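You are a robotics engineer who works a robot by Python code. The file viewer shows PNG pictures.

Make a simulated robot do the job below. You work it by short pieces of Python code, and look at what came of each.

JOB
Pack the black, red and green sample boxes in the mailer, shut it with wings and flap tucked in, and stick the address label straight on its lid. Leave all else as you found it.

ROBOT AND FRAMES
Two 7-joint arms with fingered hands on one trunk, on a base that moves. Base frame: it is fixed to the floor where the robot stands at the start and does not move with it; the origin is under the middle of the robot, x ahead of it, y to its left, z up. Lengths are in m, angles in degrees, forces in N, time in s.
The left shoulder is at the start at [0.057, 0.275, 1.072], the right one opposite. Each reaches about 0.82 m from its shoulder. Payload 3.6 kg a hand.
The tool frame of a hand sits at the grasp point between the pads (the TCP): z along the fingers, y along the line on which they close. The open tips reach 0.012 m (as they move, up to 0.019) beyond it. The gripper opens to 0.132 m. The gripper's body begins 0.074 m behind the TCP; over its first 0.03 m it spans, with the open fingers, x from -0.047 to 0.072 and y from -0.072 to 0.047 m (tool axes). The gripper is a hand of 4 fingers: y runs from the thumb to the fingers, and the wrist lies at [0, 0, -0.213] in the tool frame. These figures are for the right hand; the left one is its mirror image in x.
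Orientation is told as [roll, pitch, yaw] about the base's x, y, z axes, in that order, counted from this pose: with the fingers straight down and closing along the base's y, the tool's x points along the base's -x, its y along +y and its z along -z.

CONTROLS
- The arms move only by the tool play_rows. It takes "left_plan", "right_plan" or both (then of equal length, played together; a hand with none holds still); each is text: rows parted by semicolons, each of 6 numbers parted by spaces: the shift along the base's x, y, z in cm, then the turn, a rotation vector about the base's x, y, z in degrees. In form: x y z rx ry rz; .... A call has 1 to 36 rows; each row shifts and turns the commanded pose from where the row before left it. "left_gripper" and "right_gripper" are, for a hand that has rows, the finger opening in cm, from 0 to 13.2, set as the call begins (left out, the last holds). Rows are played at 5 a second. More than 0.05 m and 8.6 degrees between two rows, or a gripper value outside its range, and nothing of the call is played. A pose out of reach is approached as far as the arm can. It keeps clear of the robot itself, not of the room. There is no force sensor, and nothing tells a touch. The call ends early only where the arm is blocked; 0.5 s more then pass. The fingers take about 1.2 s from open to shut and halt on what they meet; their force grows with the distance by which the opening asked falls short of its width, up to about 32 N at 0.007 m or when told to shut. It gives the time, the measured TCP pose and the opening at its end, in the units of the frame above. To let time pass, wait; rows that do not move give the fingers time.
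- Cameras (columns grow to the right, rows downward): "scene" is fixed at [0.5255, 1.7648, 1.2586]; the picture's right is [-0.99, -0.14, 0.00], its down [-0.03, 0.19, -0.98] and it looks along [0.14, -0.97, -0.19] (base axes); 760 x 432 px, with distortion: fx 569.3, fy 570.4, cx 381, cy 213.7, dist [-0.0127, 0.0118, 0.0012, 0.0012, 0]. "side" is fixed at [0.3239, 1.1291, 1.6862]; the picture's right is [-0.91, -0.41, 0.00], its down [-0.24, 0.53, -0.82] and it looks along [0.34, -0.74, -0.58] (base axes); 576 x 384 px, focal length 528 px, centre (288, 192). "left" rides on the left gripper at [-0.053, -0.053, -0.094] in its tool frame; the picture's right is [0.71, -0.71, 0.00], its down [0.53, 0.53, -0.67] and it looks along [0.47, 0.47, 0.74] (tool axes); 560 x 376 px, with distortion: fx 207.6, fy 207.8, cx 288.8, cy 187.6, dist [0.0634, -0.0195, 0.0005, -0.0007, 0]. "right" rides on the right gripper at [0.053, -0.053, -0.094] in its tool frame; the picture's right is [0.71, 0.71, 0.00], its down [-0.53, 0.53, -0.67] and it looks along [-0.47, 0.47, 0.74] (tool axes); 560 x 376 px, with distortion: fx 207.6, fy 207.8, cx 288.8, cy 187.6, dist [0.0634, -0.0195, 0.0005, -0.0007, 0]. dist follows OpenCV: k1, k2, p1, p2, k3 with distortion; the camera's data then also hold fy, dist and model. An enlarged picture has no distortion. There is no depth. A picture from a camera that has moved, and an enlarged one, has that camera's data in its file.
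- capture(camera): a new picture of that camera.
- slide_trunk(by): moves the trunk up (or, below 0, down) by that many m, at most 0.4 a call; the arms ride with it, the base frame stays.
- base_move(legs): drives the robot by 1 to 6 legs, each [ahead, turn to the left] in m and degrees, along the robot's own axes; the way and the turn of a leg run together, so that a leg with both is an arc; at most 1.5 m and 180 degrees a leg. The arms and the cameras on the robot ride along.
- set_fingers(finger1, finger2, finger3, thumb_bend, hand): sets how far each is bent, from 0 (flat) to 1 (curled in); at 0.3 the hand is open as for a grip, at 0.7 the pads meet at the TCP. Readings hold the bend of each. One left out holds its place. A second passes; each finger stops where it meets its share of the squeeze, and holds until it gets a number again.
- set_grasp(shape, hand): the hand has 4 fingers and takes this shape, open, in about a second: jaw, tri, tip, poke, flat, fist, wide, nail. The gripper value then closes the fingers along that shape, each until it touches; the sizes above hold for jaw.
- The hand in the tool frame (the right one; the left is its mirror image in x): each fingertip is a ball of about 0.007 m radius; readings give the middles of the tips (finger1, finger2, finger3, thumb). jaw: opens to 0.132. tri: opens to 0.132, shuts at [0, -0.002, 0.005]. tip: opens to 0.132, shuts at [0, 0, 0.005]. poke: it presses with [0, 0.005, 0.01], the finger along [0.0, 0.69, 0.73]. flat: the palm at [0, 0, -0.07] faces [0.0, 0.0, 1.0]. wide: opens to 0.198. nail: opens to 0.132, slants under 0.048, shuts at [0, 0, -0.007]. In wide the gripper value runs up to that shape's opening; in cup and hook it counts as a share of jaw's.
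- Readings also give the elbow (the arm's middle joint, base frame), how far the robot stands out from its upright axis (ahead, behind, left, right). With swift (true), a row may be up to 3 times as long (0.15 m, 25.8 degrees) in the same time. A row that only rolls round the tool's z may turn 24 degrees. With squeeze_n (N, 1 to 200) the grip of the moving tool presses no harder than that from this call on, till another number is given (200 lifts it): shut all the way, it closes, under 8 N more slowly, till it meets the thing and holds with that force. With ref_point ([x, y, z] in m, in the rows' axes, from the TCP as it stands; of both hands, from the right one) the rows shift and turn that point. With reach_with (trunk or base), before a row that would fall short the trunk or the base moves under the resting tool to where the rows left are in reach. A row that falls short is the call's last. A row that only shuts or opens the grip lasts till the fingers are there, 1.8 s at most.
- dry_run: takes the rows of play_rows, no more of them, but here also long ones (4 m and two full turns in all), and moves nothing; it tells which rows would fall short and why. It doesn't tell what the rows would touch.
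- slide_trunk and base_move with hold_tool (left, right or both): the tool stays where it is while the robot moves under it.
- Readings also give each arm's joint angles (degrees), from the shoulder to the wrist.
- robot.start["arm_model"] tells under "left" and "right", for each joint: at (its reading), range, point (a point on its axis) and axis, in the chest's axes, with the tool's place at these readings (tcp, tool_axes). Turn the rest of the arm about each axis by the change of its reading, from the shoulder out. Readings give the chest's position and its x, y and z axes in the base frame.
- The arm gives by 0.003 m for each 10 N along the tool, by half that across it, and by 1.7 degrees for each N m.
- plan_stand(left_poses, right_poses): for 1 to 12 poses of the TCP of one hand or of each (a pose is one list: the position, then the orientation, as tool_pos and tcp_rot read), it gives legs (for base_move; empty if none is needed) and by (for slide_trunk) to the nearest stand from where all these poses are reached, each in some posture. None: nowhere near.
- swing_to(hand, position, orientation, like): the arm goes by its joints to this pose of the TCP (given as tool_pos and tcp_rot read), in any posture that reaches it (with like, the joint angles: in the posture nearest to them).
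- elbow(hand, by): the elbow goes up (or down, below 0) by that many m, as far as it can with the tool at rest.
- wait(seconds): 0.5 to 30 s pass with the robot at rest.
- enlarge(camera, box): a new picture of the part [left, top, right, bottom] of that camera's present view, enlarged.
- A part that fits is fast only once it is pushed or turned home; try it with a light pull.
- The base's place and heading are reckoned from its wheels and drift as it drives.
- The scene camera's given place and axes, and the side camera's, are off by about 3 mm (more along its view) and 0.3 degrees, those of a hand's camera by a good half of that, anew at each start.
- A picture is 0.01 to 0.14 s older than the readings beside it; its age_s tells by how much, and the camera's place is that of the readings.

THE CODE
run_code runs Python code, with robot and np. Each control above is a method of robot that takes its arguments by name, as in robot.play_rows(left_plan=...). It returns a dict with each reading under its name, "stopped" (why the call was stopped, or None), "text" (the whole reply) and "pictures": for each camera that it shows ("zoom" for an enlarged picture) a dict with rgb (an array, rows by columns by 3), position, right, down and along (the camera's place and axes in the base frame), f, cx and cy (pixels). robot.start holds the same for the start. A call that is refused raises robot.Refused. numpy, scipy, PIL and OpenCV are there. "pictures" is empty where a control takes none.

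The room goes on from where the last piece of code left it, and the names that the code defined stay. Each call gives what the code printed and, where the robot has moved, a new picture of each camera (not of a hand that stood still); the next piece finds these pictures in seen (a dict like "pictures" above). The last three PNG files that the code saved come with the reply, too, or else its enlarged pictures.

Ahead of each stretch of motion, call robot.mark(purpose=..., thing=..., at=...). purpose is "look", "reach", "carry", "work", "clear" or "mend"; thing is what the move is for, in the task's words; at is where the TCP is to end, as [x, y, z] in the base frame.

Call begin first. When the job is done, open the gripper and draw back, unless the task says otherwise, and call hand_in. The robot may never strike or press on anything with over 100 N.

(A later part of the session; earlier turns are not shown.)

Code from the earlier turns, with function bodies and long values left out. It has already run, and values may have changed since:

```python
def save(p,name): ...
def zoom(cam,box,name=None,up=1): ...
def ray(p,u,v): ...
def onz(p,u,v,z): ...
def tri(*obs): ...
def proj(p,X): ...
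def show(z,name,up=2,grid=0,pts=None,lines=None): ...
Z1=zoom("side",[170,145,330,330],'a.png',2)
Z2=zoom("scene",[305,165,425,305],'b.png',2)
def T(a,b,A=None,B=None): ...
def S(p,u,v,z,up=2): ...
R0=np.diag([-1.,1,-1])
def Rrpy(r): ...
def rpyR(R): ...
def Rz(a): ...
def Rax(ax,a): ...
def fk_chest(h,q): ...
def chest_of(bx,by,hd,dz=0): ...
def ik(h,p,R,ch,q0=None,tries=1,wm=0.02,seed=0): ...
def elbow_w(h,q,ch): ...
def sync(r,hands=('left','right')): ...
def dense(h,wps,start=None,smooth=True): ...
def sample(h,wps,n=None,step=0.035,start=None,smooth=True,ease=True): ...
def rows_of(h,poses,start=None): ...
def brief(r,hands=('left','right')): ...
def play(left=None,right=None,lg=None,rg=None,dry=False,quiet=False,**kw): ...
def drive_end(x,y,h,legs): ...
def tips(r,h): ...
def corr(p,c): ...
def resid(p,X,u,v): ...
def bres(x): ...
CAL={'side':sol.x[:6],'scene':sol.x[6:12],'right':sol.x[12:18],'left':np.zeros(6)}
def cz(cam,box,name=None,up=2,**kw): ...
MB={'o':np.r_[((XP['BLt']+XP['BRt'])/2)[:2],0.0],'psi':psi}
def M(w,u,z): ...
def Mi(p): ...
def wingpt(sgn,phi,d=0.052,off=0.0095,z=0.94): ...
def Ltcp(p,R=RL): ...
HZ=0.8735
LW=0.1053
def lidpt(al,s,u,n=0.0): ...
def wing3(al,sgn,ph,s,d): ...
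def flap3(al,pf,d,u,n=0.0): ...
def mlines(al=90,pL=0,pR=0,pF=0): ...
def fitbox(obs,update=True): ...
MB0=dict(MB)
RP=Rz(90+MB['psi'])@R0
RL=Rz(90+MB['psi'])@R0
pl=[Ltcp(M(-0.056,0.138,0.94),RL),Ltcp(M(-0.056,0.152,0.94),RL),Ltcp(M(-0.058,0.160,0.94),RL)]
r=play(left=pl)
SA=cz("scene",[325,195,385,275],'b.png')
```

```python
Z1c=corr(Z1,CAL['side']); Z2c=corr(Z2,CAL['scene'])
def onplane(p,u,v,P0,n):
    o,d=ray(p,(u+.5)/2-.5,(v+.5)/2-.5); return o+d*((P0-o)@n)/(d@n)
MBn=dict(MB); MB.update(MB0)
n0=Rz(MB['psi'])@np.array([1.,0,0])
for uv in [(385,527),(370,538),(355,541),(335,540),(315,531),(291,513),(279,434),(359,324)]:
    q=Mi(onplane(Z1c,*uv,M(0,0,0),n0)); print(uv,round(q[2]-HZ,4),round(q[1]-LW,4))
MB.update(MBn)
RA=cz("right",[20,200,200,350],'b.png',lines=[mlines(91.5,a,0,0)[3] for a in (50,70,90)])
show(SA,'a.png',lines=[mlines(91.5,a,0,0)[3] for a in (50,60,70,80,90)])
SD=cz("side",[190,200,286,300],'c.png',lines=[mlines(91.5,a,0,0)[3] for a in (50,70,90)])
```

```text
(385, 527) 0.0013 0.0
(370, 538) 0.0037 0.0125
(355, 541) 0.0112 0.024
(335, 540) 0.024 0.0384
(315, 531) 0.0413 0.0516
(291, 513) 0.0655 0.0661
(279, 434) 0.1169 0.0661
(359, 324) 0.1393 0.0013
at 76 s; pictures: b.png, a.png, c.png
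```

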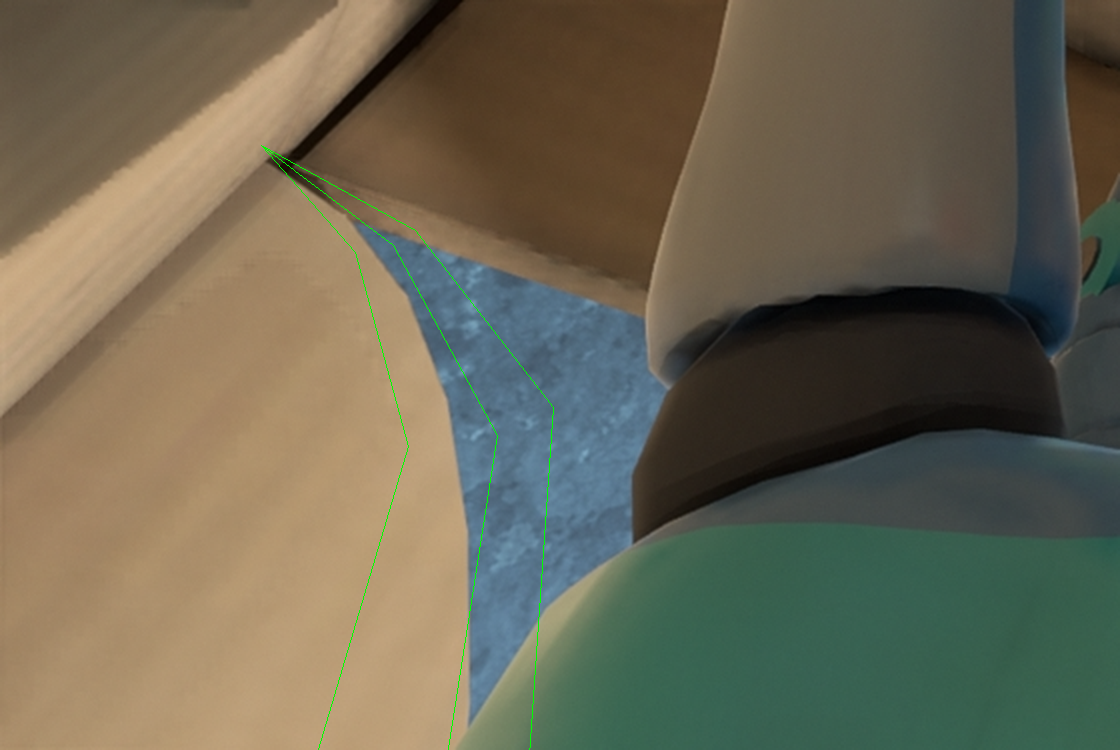

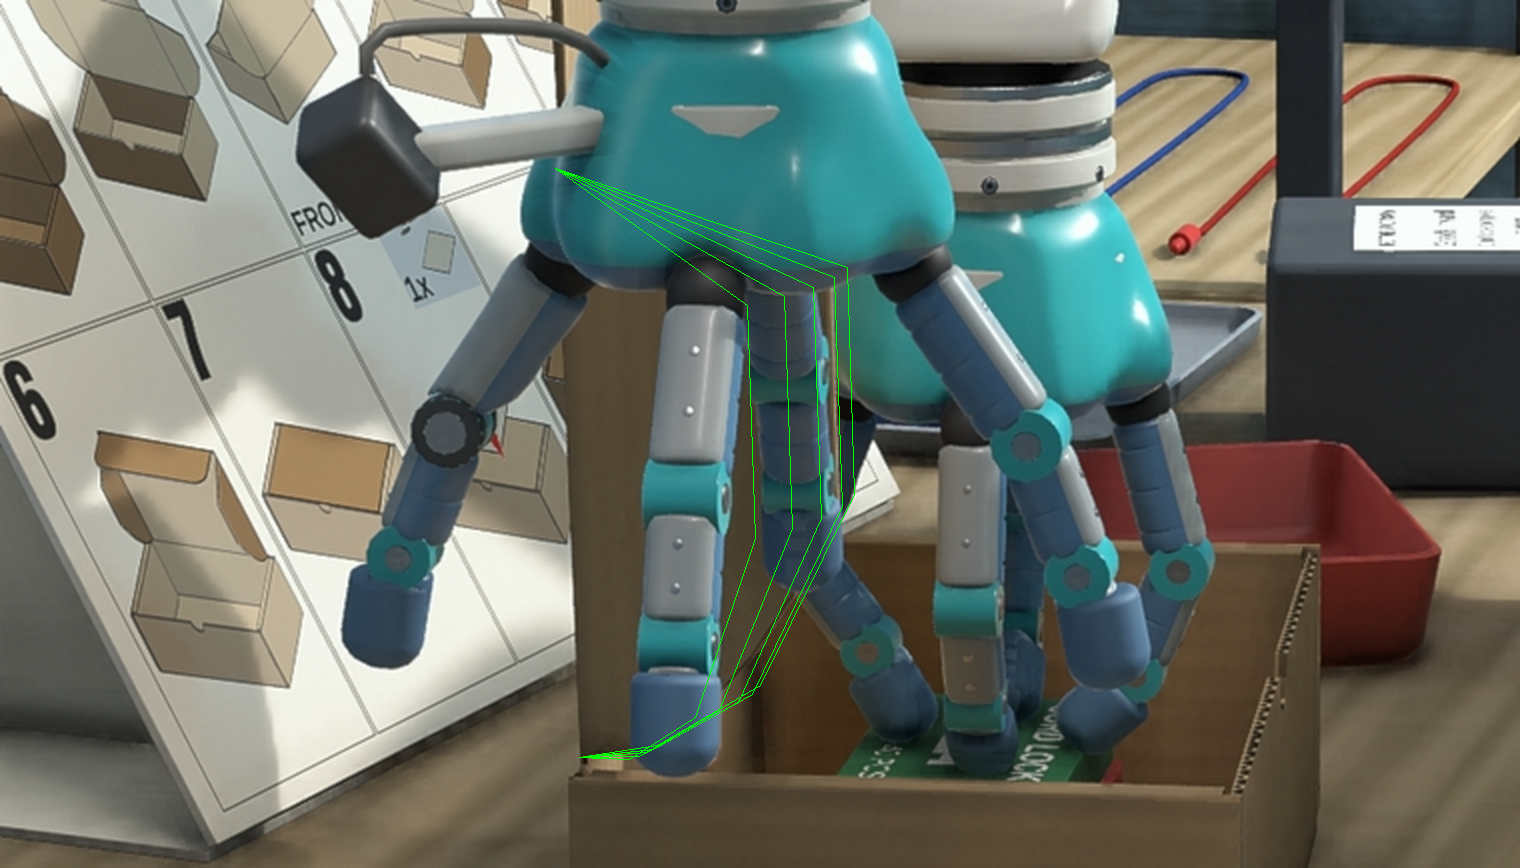

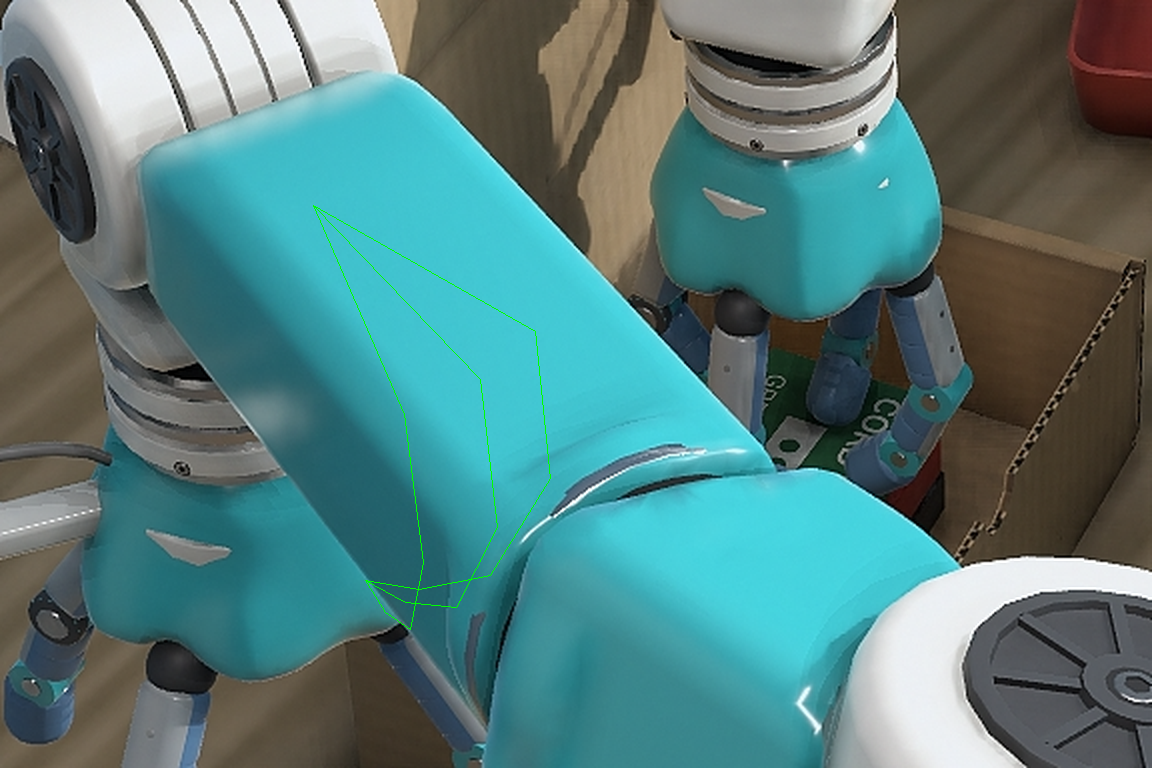

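```python
WING=[(0.0013,0.0),(0.0037,0.0125),(0.0112,0.024),(0.024,0.0384),(0.0413,0.0516),(0.0655,0.0655),(0.1165,0.0655),(0.139,0.0)]
def RLy(a): return Rz(90+MB['psi']+a)@R0
def wingpt(sgn,phi,d=0.051,off=0.0095,z=0.94,w0=0.003):
    a=np.radians(phi)
    return M(w0-d*np.sin(a)+off*np.cos(a), sgn*(0.105+d*np.cos(a)+off*np.sin(a)), z)
pl=[Ltcp(M(-0.053,0.148,0.94),RLy(2)),Ltcp(M(-0.049,0.132,0.94),RLy(6))]+[Ltcp(wingpt(1,a,d=0.05),RLy(y)) for a,y in ((92,12),(110,19),(127,26),(142,33),(154,39),(163,43),(169,45))]
play(left=pl,dry=True)
robot.mark(purpose="work",thing="mailer's left wing",at=list(pl[-1][0]))
r=play(left=pl); print(Mi(tips(r,'left')[2]),r['left_fingertips'])
SA=cz("scene",[290,165,420,300],'a.png',lines=mlines(91.5,168,0,0)); RA=cz("right",[0,100,360,340],'b.png',lines=[mlines(91.5,a,0,0)[3] for a in (150,170)])
cz("left",[200,60,440,300],'c.png',lines=[mlines(91.5,a,0,0)[3] for a in (150,170)])
```

```text
every row is in reach
left fingertips at the last pose, as now bent (base frame): [[0.703, 0.497, 0.941], [0.705, 0.394, 0.94], [0.808, 0.396, 0.94], [0.806, 0.499, 0.94]]
stopped: None t 78.5 base [0.3795, 0.1389, 8.1] chest [0.397, 0.1401, 1.0511]
  left [0.7537, 0.4465, 0.9469] [0.1, -0.2, 136.2] gap 0.132 q [102.2, 73.2, -82.3, 115.5, -71.7, 85.9, 100.4] elb [0.5656, 0.6645, 1.1707] err mm [-2.8  0.   1.9]
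[-0.0188  0.0581  0.9419] [[-0.0733, -0.0001, 0.0049], [-0.0005, 0.0733, 0.0047], [0.073, 0.0002, 0.0047], [-0.0006, -0.0724, 0.0044]]
at 79 s; pictures: scene, left, side, a.png, b.png, c.png
```

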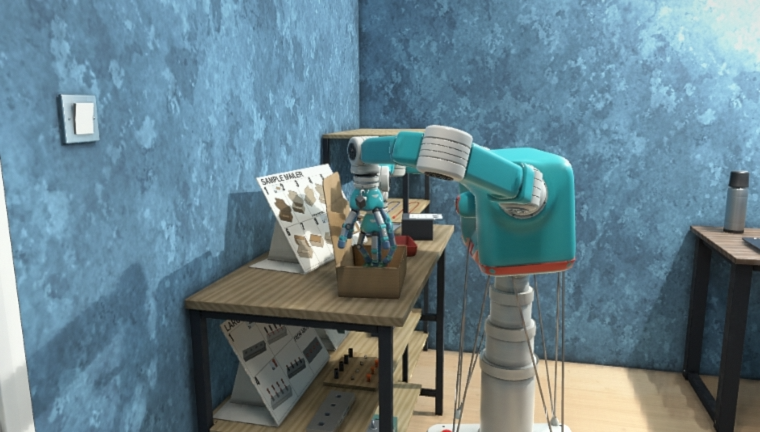

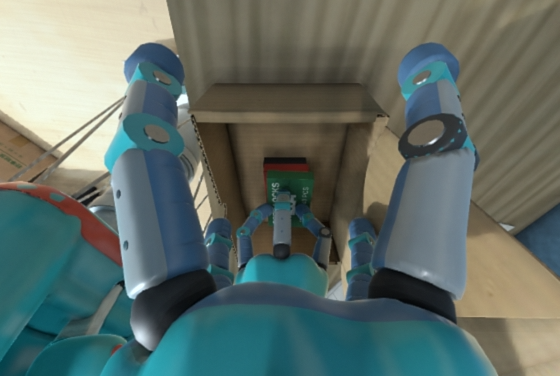

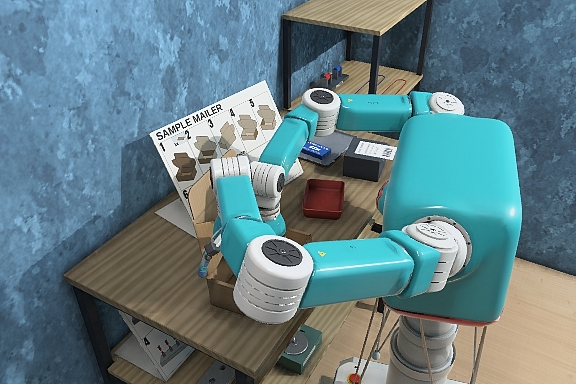

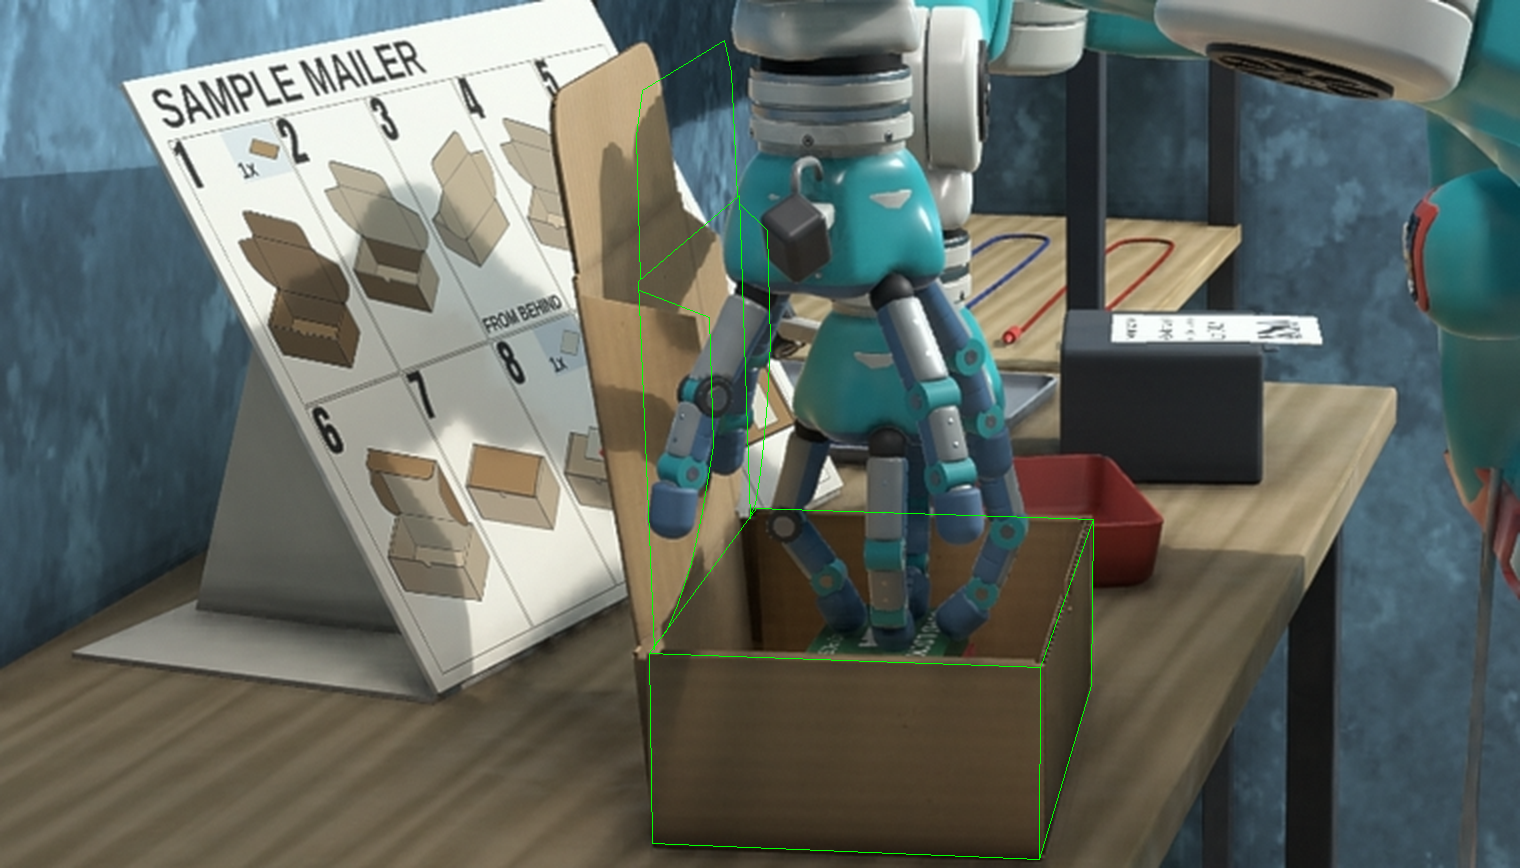

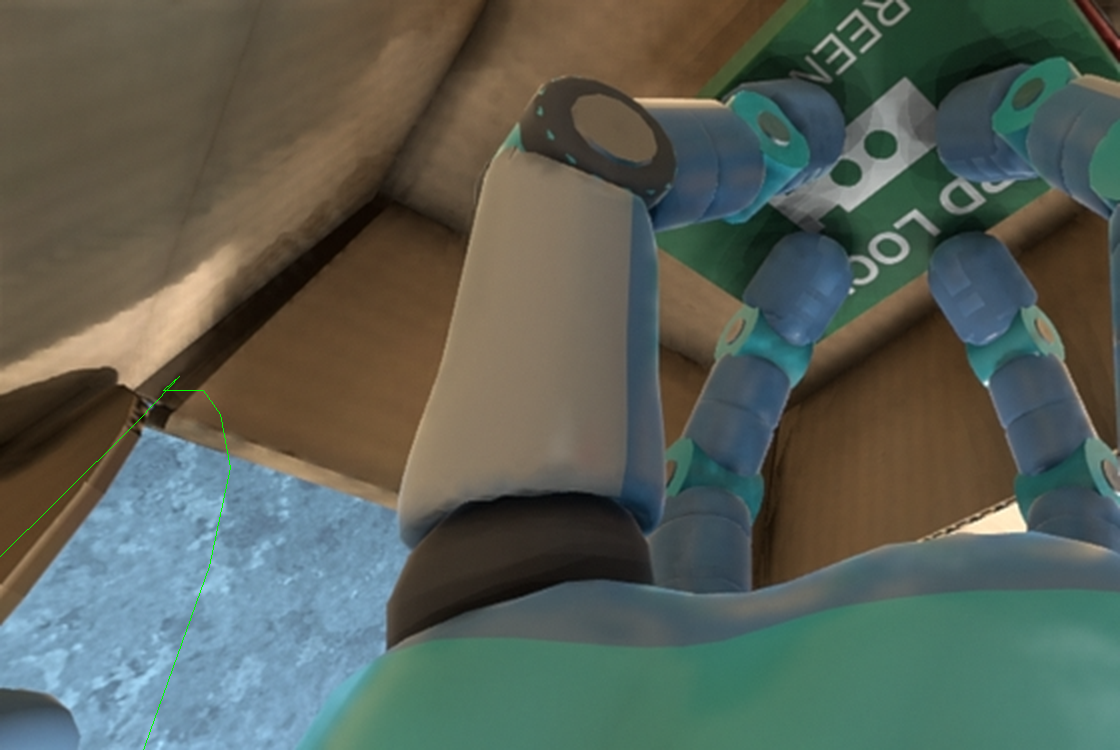

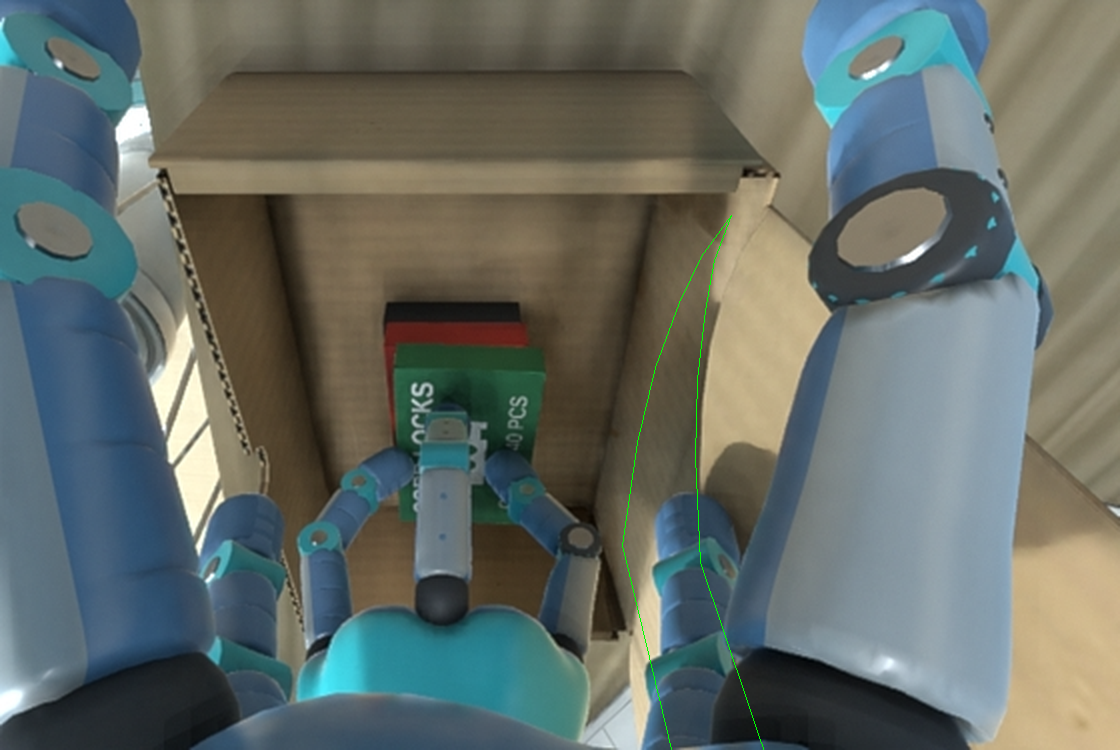

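```python
pl=[Ltcp(M(w,u,0.94),RLy(y)) for w,u,y in ((-0.026,0.062,45),(-0.038,0.074,44),(-0.049,0.092,42),(-0.056,0.112,40),(-0.066,0.128,38),(-0.078,0.134,36))]
robot.mark(purpose="clear",thing="mailer's left wing",at=list(pl[-1][0]))
r=play(left=pl); print(Mi(tips(r,'left')[2]))
SA=cz("scene",[290,165,420,300],'a.png',lines=mlines(91.5,90,0,0)); RA=cz("right",[0,100,360,340],'b.png',lines=[mlines(91.5,a,0,0)[3] for a in (80,90,100)])
cz("left",[200,60,440,300],'c.png',lines=[mlines(91.5,a,0,0)[3] for a in (80,90,100)])
```

```text
stopped: None t 80.2 base [0.3795, 0.1389, 8.1] chest [0.3982, 0.1407, 1.048]
  left [0.702, 0.5282, 0.9449] [-0.1, -0.1, 126.9] gap 0.1321 q [99.8, 91.8, -82.9, 123.7, -71.1, 86.2, 80.3] elb [0.4745, 0.7041, 1.1679] err mm [ 0.2 -1.1 -0.1]
[-0.0782  0.133   0.9401]
at 80 s; pictures: scene, left, side, a.png, b.png, c.png
```

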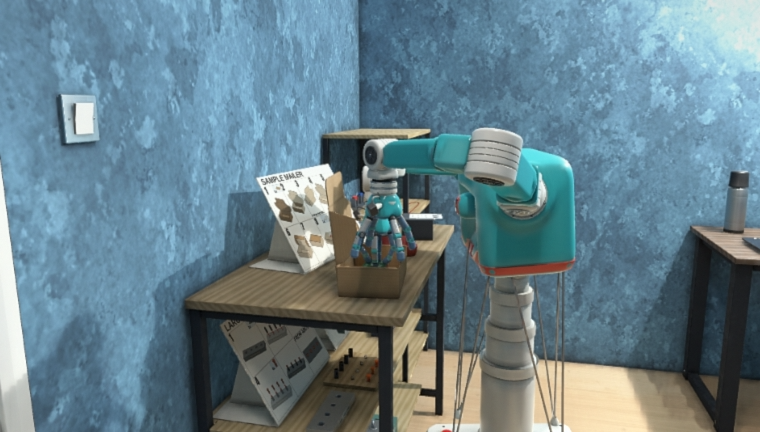

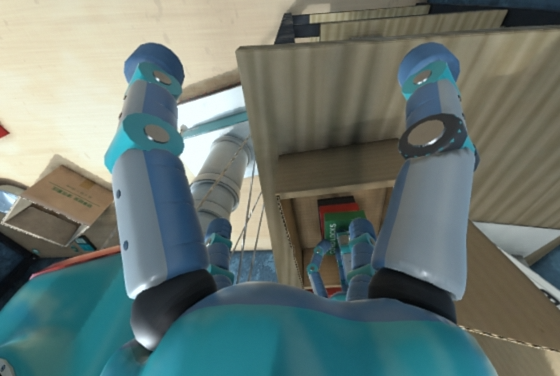

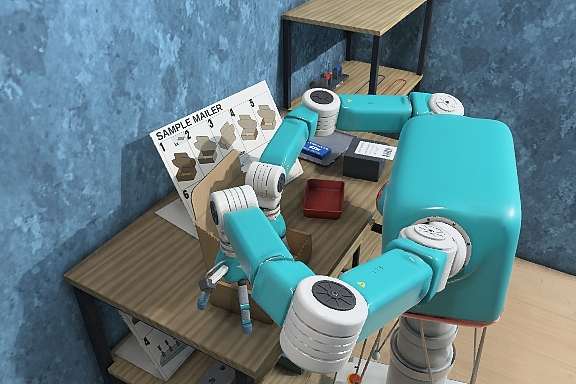

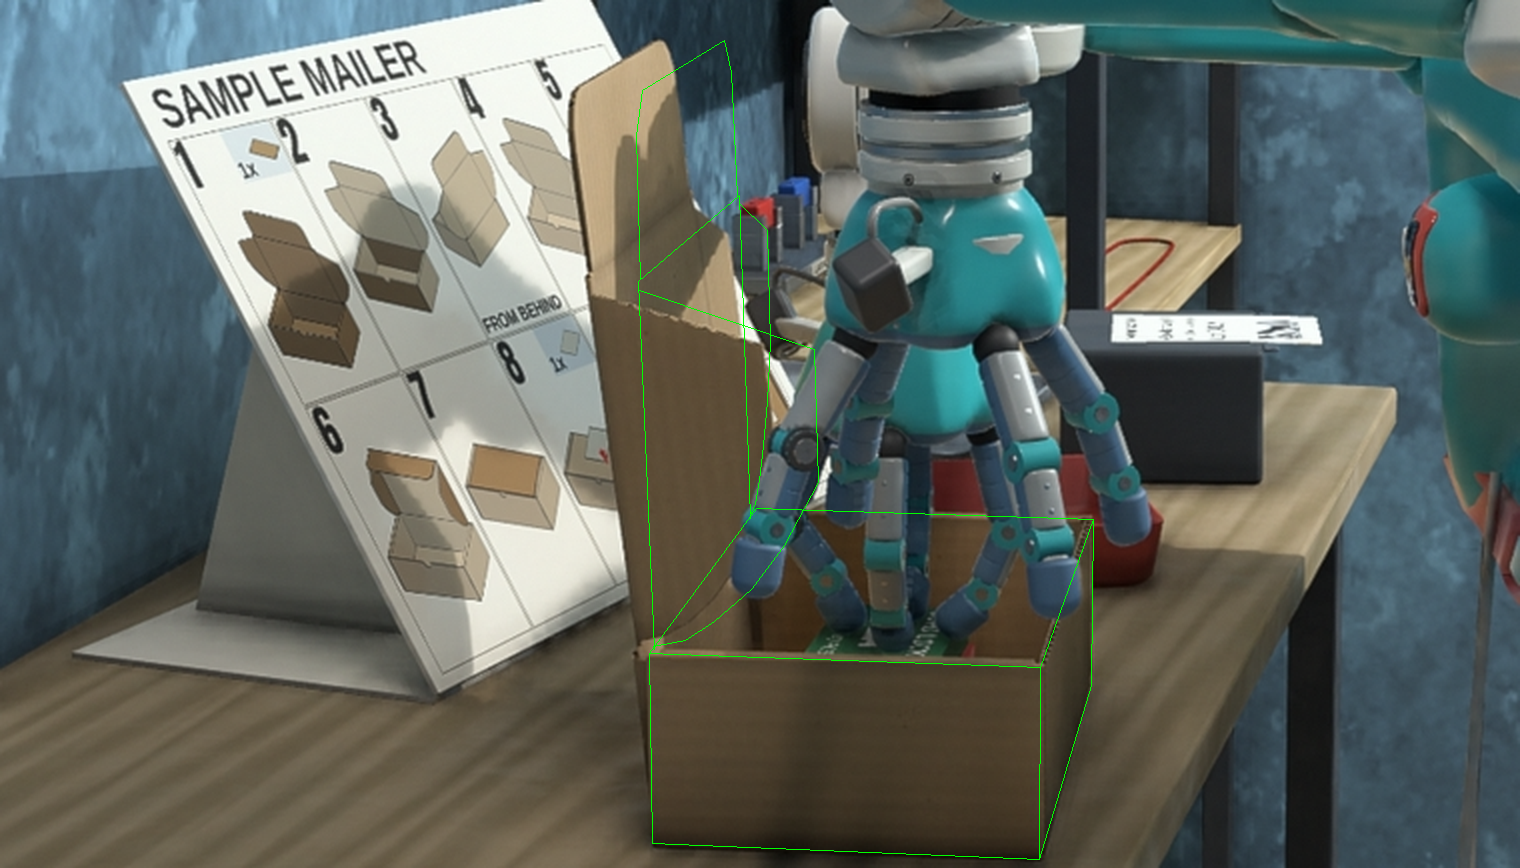

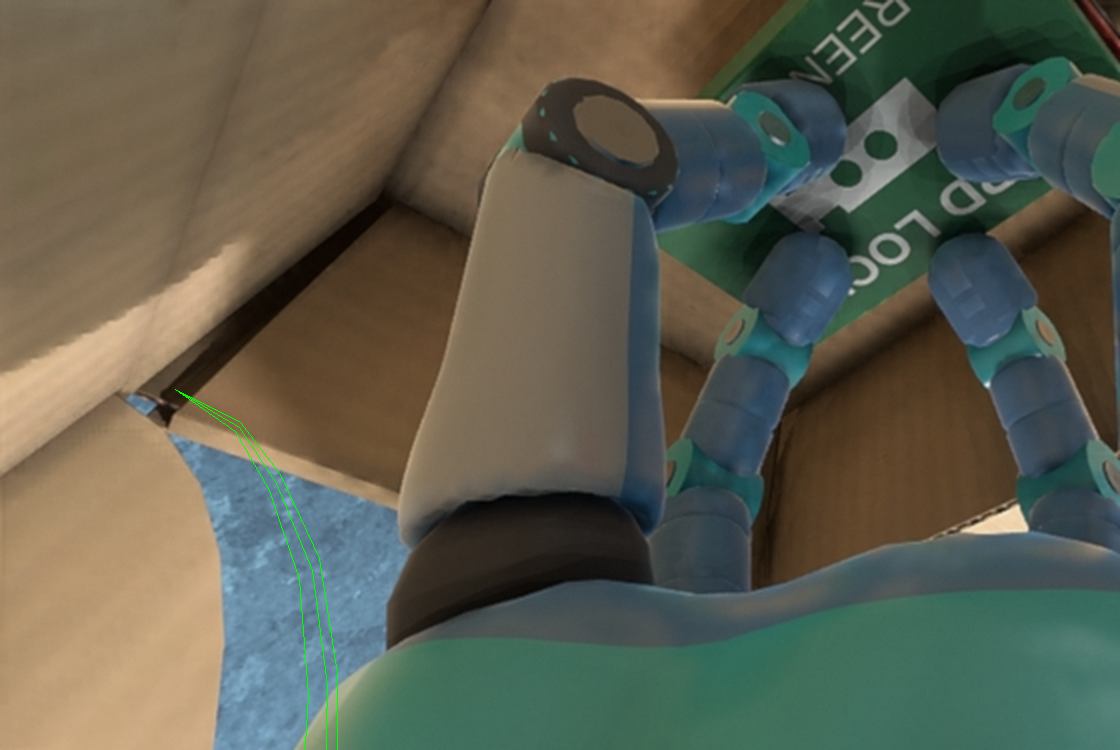

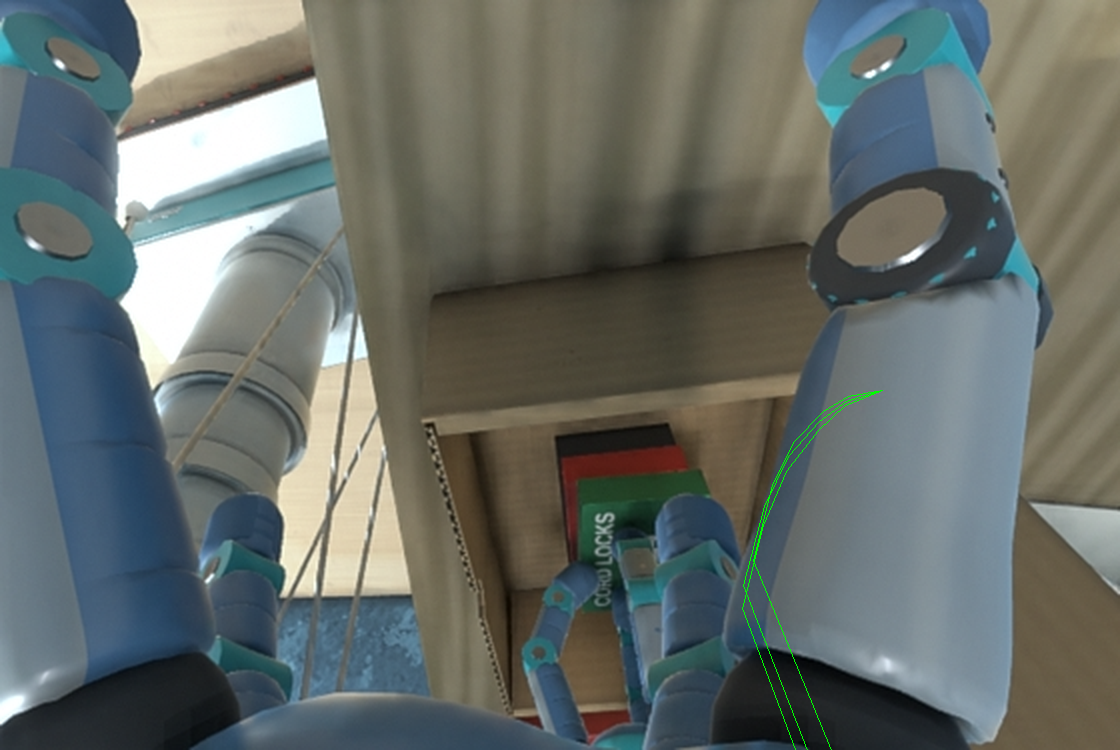

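```python
HW={'w':0.0055}
def lidpt(al,s,u,n=0.0):
    a=np.radians(al); return M(HW['w']-s*np.cos(a)+n*np.sin(a),u,HZ+s*np.sin(a)+n*np.cos(a))
LA=cz("left",[420,200,560,376],'a.png',lines=[mlines(97,a,0,0)[3] for a in (80,90,100)]+mlines(97,90,0,0)[2:3])
SD=cz("side",[170,150,290,300],'b.png',lines=[mlines(97,a,0,0)[3] for a in (80,90,100)]+mlines(97,90,0,0)[2:3])
show(RA,'c.png',lines=[mlines(97,a,0,0)[3] for a in (80,90,100)])
```

```text
at 80 s; pictures: a.png, b.png, c.png
```

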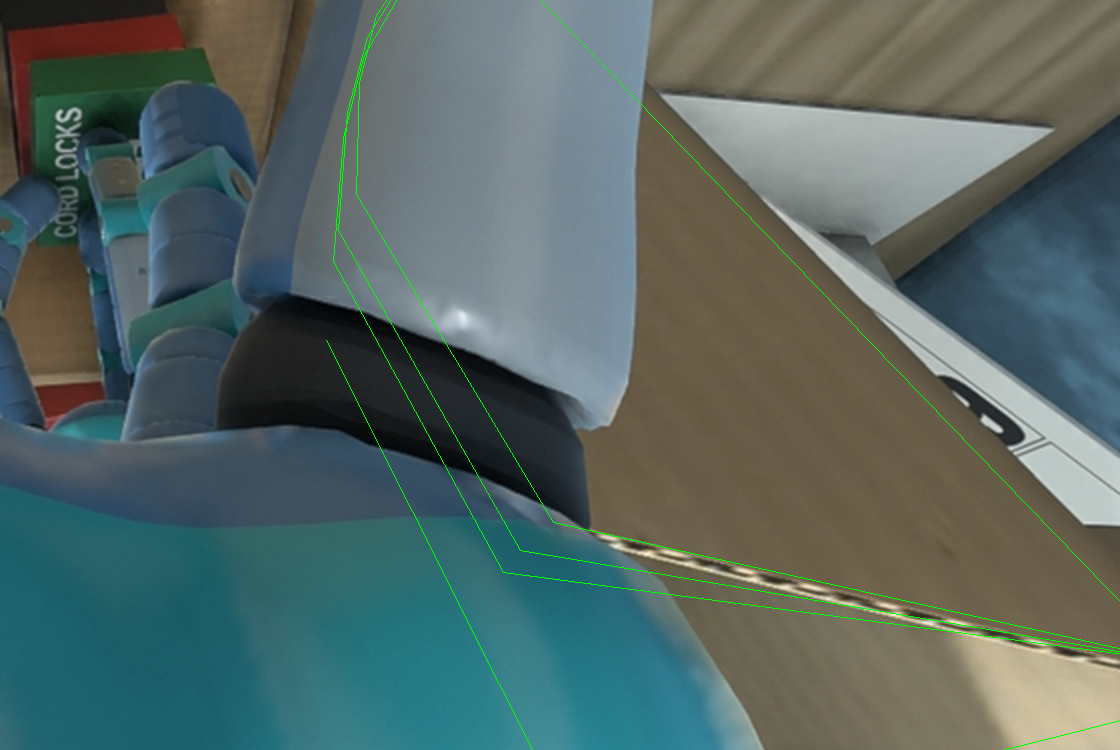

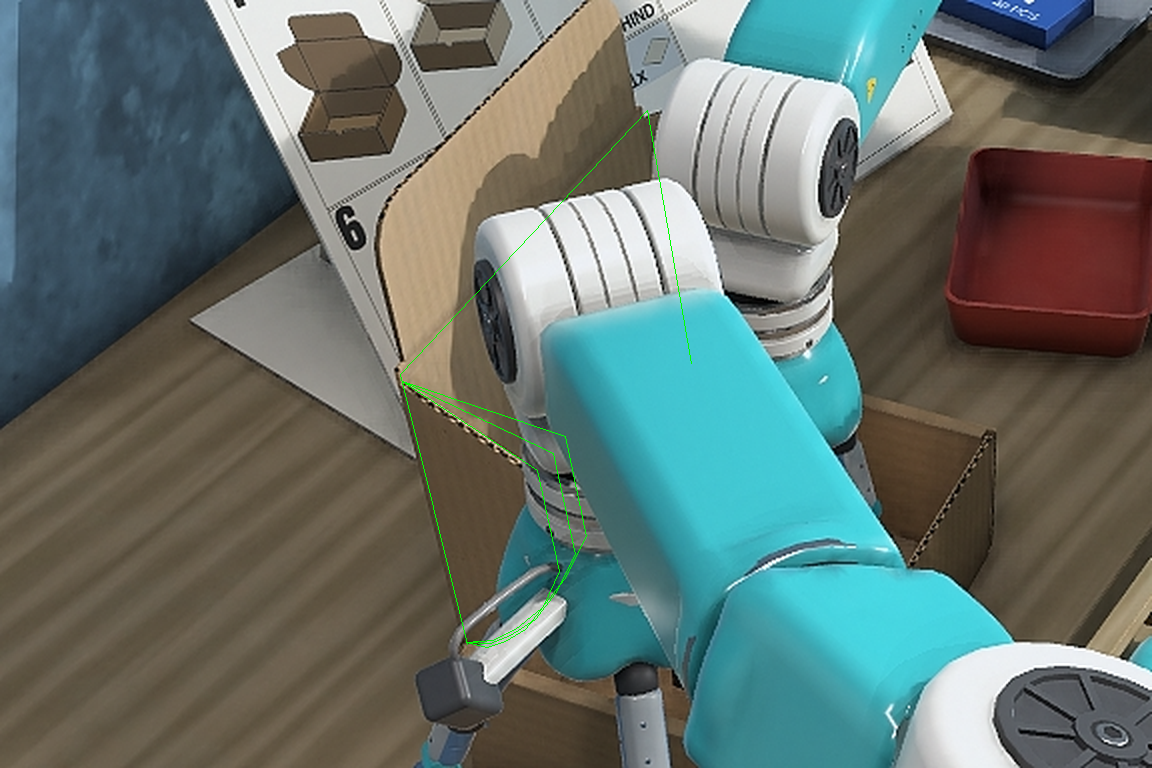

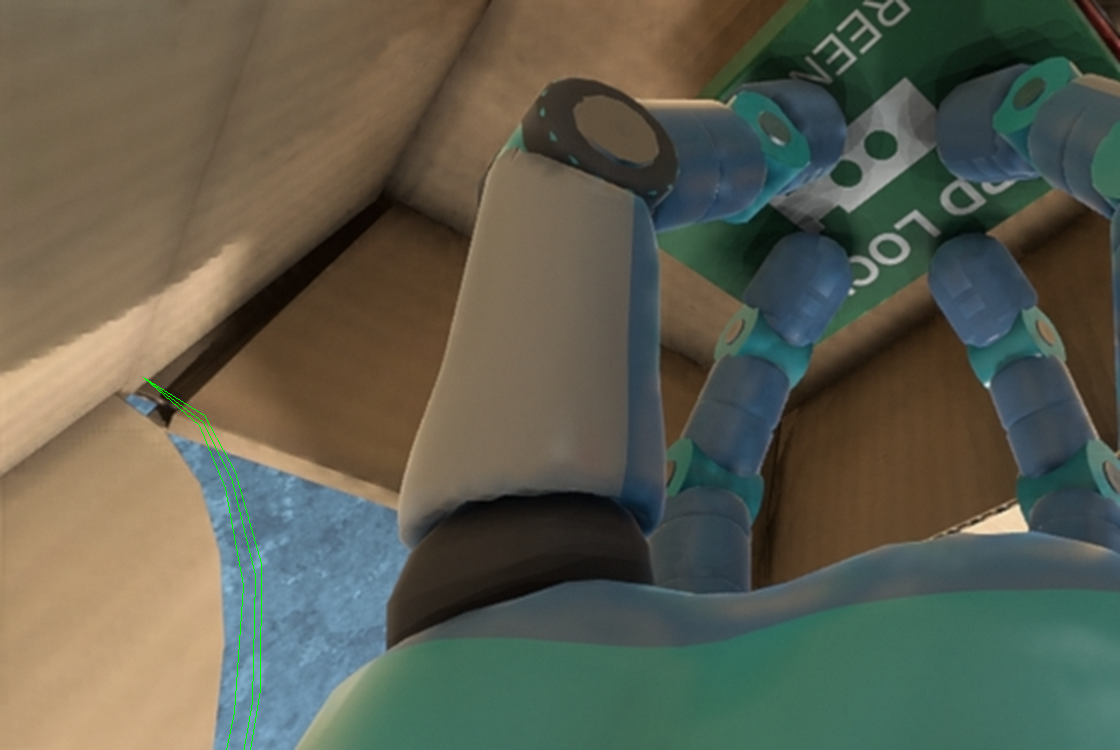

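```python
from scipy.spatial import cKDTree
from matplotlib.path import Path as MPath
```

```text
Traceback (most recent call last):
  File "code51", line 3, in <module>
    from matplotlib.path import Path as MPath
ModuleNotFoundError: No module named 'matplotlib'
at 80 s; pictures: none, as the robot has not moved
```

```python
from scipy.spatial import cKDTree
FG=np.array([[0.010,0.039,-0.028,0.021,-0.008],[0.022,0.046,-0.029,0.032,-0.006],[0.034,0.053,-0.030,0.043,-0.006],[0.048,0.060,-0.034,0.056,-0.007],[0.058,0.065,-0.037,0.065,-0.008],[0.073,0.0595,-0.0335,0.069,-0.007]])
def hand_spheres(h,rs):
    sx=1 if h=='right' else -1
    if np.isscalar(rs): rs=[rs]*4
    out=[]
    for nm,d,r in zip(('f1','f2','f3','th'),([sx,0],[0,1],[-sx,0],[0,-1]),rs):
        g=[np.interp(r,FG[:,0],FG[:,k]) for k in range(1,5)]
        if nm=='th' and r<0.06: g[0]+=0.004
        P=np.array([[0.036,-0.069],[g[0],g[1]],[g[2],g[3]],[r,0.0055]])
        for i in range(3):
            for t in np.linspace(0,1,4,endpoint=False):
                q=P[i]+t*(P[i+1]-P[i]); out.append((nm+'link',[d[0]*q[0],d[1]*q[0],q[1]],0.008))
        out.append((nm+'tip',[d[0]*r,d[1]*r,0.0055],0.008))
        out.append(('body',[d[0]*0.028,d[1]*0.028,-0.086],0.018))
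    for z,r in((-0.103,0.038),(-0.13,0.033),(-0.16,0.035),(-0.213,0.056)): out.append(('body' if z>-0.2 else 'wrist',[0,0,z],r))
    out.append(('cam',[sx*0.055,-0.055,-0.107],0.017))
    return [o[0] for o in out],np.array([o[1] for o in out]),np.array([o[2] for o in out])
def poly_pts(P,step=0.003):
    P=np.array(P); c=P.mean(0); out=[]
    for i in range(len(P)):
        a,b=P[i],P[(i+1)%len(P)]; n=int(max(np.linalg.norm(a-c),np.linalg.norm(b-c))/step)+2
        for t in np.linspace(0,1,n):
            m=int(np.linalg.norm(b-a)*t/step)+2
            out.append(c+t*((a-c)+np.linspace(0,1,m)[:,None]*(b-a)))
    return np.vstack(out)
CARD=poly_pts([[0.8475,-0.1243,0.802],[0.994,-0.166,1.06],[1.11,0.234,1.06],[0.964,0.276,0.802]],0.008)
def mailer_parts(al,pL,pR,pF):
    L=mlines(al,pL,pR,pF); d={'lid':poly_pts(L[2]),'wingL':poly_pts(L[3]),'wingR':poly_pts(L[4]),'flap':poly_pts(L[5])}
    d['front']=poly_pts([M(-.147,.116,.875),M(-.147,-.116,.875),M(-.147,-.116,.8),M(-.147,.116,.8)])
    d['back']=poly_pts([M(HW['w'],.116,.874),M(HW['w'],-.116,.874),M(0,-.116,.8),M(0,.116,.8)])
    for nm,sg in(('sideL',1),('sideR',-1)): d[nm]=np.vstack([poly_pts([M(0,sg*u,.874),M(-.147,sg*u,.874),M(-.147,sg*u,.8),M(0,sg*u,.8)]) for u in(.1075,.115)])
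    d['card']=CARD
    return {k:cKDTree(v) for k,v in d.items()}
def clear(h,pose,rs,parts,lim=0.012):
    nm,P,r=hand_spheres(h,rs); W=pose[0]+P@pose[1].T; out={}
    for k,t in parts.items():
        d=t.query(W)[0]-r-0.0015
        for n_,x in zip(nm,d):
            if x<lim: out[(n_,k)]=min(out.get((n_,k),1),x)
    if (W[:,2]-r).min()<0.8+lim: out[('any','table')]=(W[:,2]-r).min()-0.8
    return {'%s-%s'%k:round(float(v)*1000,1) for k,v in out.items()}
def hh(pl,rl,pr,rr):
    _,A,a=hand_spheres('left',rl); _,B,b=hand_spheres('right',rr)
    A=pl[0]+A@pl[1].T; B=pr[0]+B@pr[1].T
    return round(1000*float((np.linalg.norm(A[:,None]-B[None],axis=2)-a[:,None]-b[None]).min()))
def Rstr(h,tau=32,az=68):
    sg=1 if h=='left' else -1
    yaw=(45+az) if h=='left' else (135-az)
    o=np.array([np.cos(np.radians(az)),sg*np.sin(np.radians(az)),0]); ax=np.cross([0,0,1.],o)
    return Rz(MB['psi'])@Rax(ax,tau)@Rz(yaw)@R0
RS=0.043
def at_f(h,f,p,R,r=None):
    r=r or RS; sx=1 if h=='right' else -1
    t={'f2':[0,r,0.0055],'f3':[-sx*r,0,0.0055],'f1':[sx*r,0,0.0055],'th':[0,-r,0.0055]}[f]
    return (np.array(p)-R@np.array(t),R)
RRs=Rstr('right'); RLs=Rstr('left')
parts=mailer_parts(97,80,0,0)
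RV=Rz(MB['psi'])
wr=[(M(-0.078,-0.016,0.905),RP),(M(-0.085,-0.10,0.94),Rstr('right',8,52)),(M(-0.075,-0.21,0.945),Rstr('right',22,62)),at_f('right','f2',M(-0.03,-0.222,0.96),RRs),at_f('right','f2',M(0.035,-0.195,0.955),RRs),at_f('right','f2',M(0.042,-0.158,0.95),RRs)]
wl=[(M(-0.127,0.185,0.945),Rz(125)@R0),(M(-0.13,0.11,0.935),Rz(120)@R0),(M(-0.105,0.03,0.92),Rz(115)@R0),(M(-0.078,-0.012,0.885),Rz(114)@R0),(M(-0.078,-0.012,0.872),Rz(114)@R0)]
pr=sample('right',wr,n=18); pl=sample('left',wl,n=18)
for i in range(18):
    rl=max(0.022,0.073-0.011*i); rr=min(0.043,0.022+0.011*i)
    print(i,Mi(pl[i][0]),clear('left',pl[i],rl,parts),Mi(pr[i][0]),clear('right',pr[i],rr,parts),hh(pl[i],rl,pr[i],rr))
play(left=pl,right=pr,dry=True)
```

```text
0 [-0.1261  0.1875  0.945 ] {} [-0.0765 -0.0154  0.87  ] {} 88
1 [-0.1275  0.1791  0.9449] {} [-0.0771 -0.0156  0.8896] {} 78
2 [-0.1282  0.1682  0.944 ] {} [-0.0781 -0.0161  0.906 ] {} 65
3 [-0.1288  0.155   0.9424] {} [-0.0799 -0.0279  0.9192] {} 68
4 [-0.1293  0.1399  0.94  ] {} [-0.0825 -0.0556  0.9309] {} 85
5 [-0.1297  0.1238  0.9373] {} [-0.0847 -0.0895  0.9387] {} 108
6 [-0.13    0.1077  0.9346] {} [-0.0849 -0.1207  0.9414] {} 126
7 [-0.1282  0.0912  0.9323] {} [-0.0833 -0.1566  0.9429] {} 147
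8 [-0.1237  0.0744  0.9298] {} [-0.0798 -0.1898  0.944 ] {} 165
9 [-0.1175  0.0579  0.9271] {} [-0.0744 -0.2111  0.9451] {} 172
10 [-0.1108  0.0426  0.9238] {} [-0.053  -0.2243  0.9467] {} 176
11 [-0.1046  0.0291  0.9197] {} [-0.0186 -0.2339  0.9481] {} 184
12 [-0.0969  0.0154  0.9137] {} [ 0.0121 -0.2372  0.9485] {} 187
13 [-0.0884  0.0025  0.9059] {} [ 0.0414 -0.2312  0.9473] {} 176
14 [-0.0817 -0.0069  0.8973] {} [ 0.0652 -0.2196  0.9451] {} 166
15 [-0.0784 -0.0115  0.8887] {} [ 0.0754 -0.2068  0.943 ] {} 156
16 [-0.078  -0.012   0.8804] {} [ 0.0795 -0.1899  0.9407] {'f2link-wingR': 10.6} 146
17 [-0.078 -0.012  0.872] {} [ 0.0809 -0.1732  0.9386] {'f2link-wingR': 7.7} 136
every row is in reach
left fingertips at the last pose, as now bent (base frame): [[0.717, 0.391, 0.868], [0.681, 0.295, 0.867], [0.777, 0.258, 0.867], [0.814, 0.355, 0.868]]
right fingertips at the last pose, as now bent (base frame): [[0.899, 0.151, 0.928], [0.889, 0.174, 0.944], [0.916, 0.185, 0.943], [0.925, 0.163, 0.928]]
at 80 s; pictures: scene, side
```

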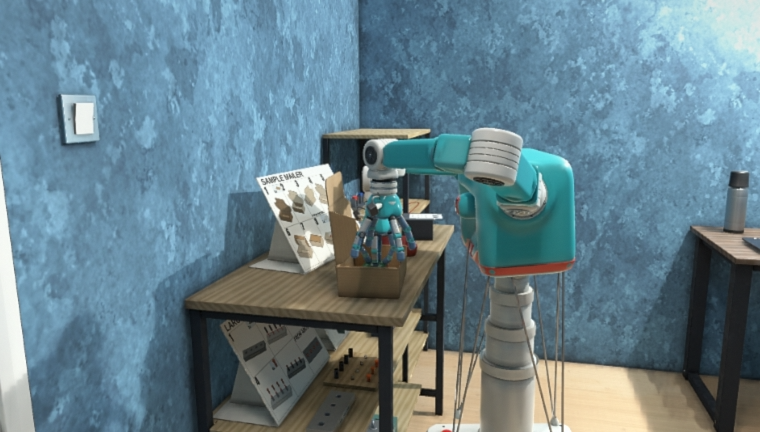

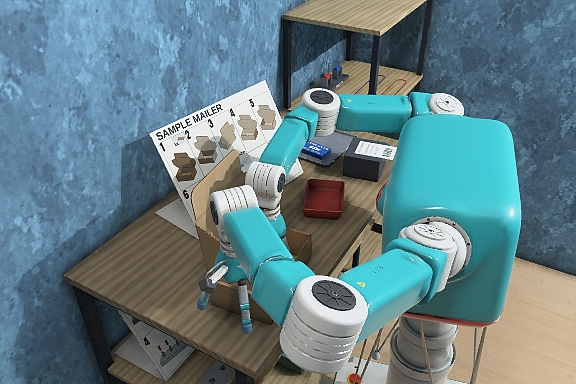

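```python
robot.mark(purpose="reach",thing="mailer's right wing, left hand to hold the mailer",at=list(pr[-1][0]))
r=play(left=pl[:2],right=pr[:2],lg=2.8,quiet=True)
r=play(left=pl[2:],right=pr[2:],rg=7.2)
print(Mi(r['left_tool_pos']),r['left_fingertips']); print([Mi(t) for t in tips(r,'right')],r['right_fingertips'])
SA=cz("scene",[290,165,420,300],'a.png',lines=mlines(97,80,0,0)); RA=cz("right",[0,0,560,376],'b.png',lines=mlines(97,80,0,0)[4:5]); LA=cz("left",[130,20,430,260],'c.png')
```

```text
stopped: None t 86.1 base [0.3795, 0.1389, 8.1] chest [0.398, 0.1405, 1.0483]
  left [0.7465, 0.325, 0.8729] [0.2, -0.3, 114.4] gap 0.0277 q [100.6, 52.1, -86.1, 117.2, -79.8, 77.4, 99.9] elb [0.6482, 0.5904, 1.1439] err mm [-1.7  0.3  0.9]
  right [0.911, 0.1657, 0.9404] [23.5, -21.9, 63.1] gap 0.0714 q [88.7, 39.7, -62.8, 74.3, -66.4, 79.3, 82.7] elb [0.7868, -0.1753, 1.0753] err mm [ 1.3 -0.4  1.8]
[-0.0797 -0.0117  0.8729] [[-0.0214, -0.0004, 0.0058], [0.0003, 0.02, 0.0054], [0.021, -0.0001, 0.0045], [-0.0002, -0.0209, 0.0065]]
[array([ 0.0628, -0.2052,  0.9209]), array([ 0.0449, -0.1586,  0.9519]), array([ 0.0993, -0.1366,  0.9517]), array([ 0.1194, -0.1839,  0.9196])] [[0.0416, 0.0005, 0.0049], [-0.0004, 0.0416, 0.0048], [-0.042, 0.0002, 0.0052], [0.0001, -0.0435, 0.0055]]
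at 86 s; pictures: scene, right, left, side, a.png, b.png, c.png
```

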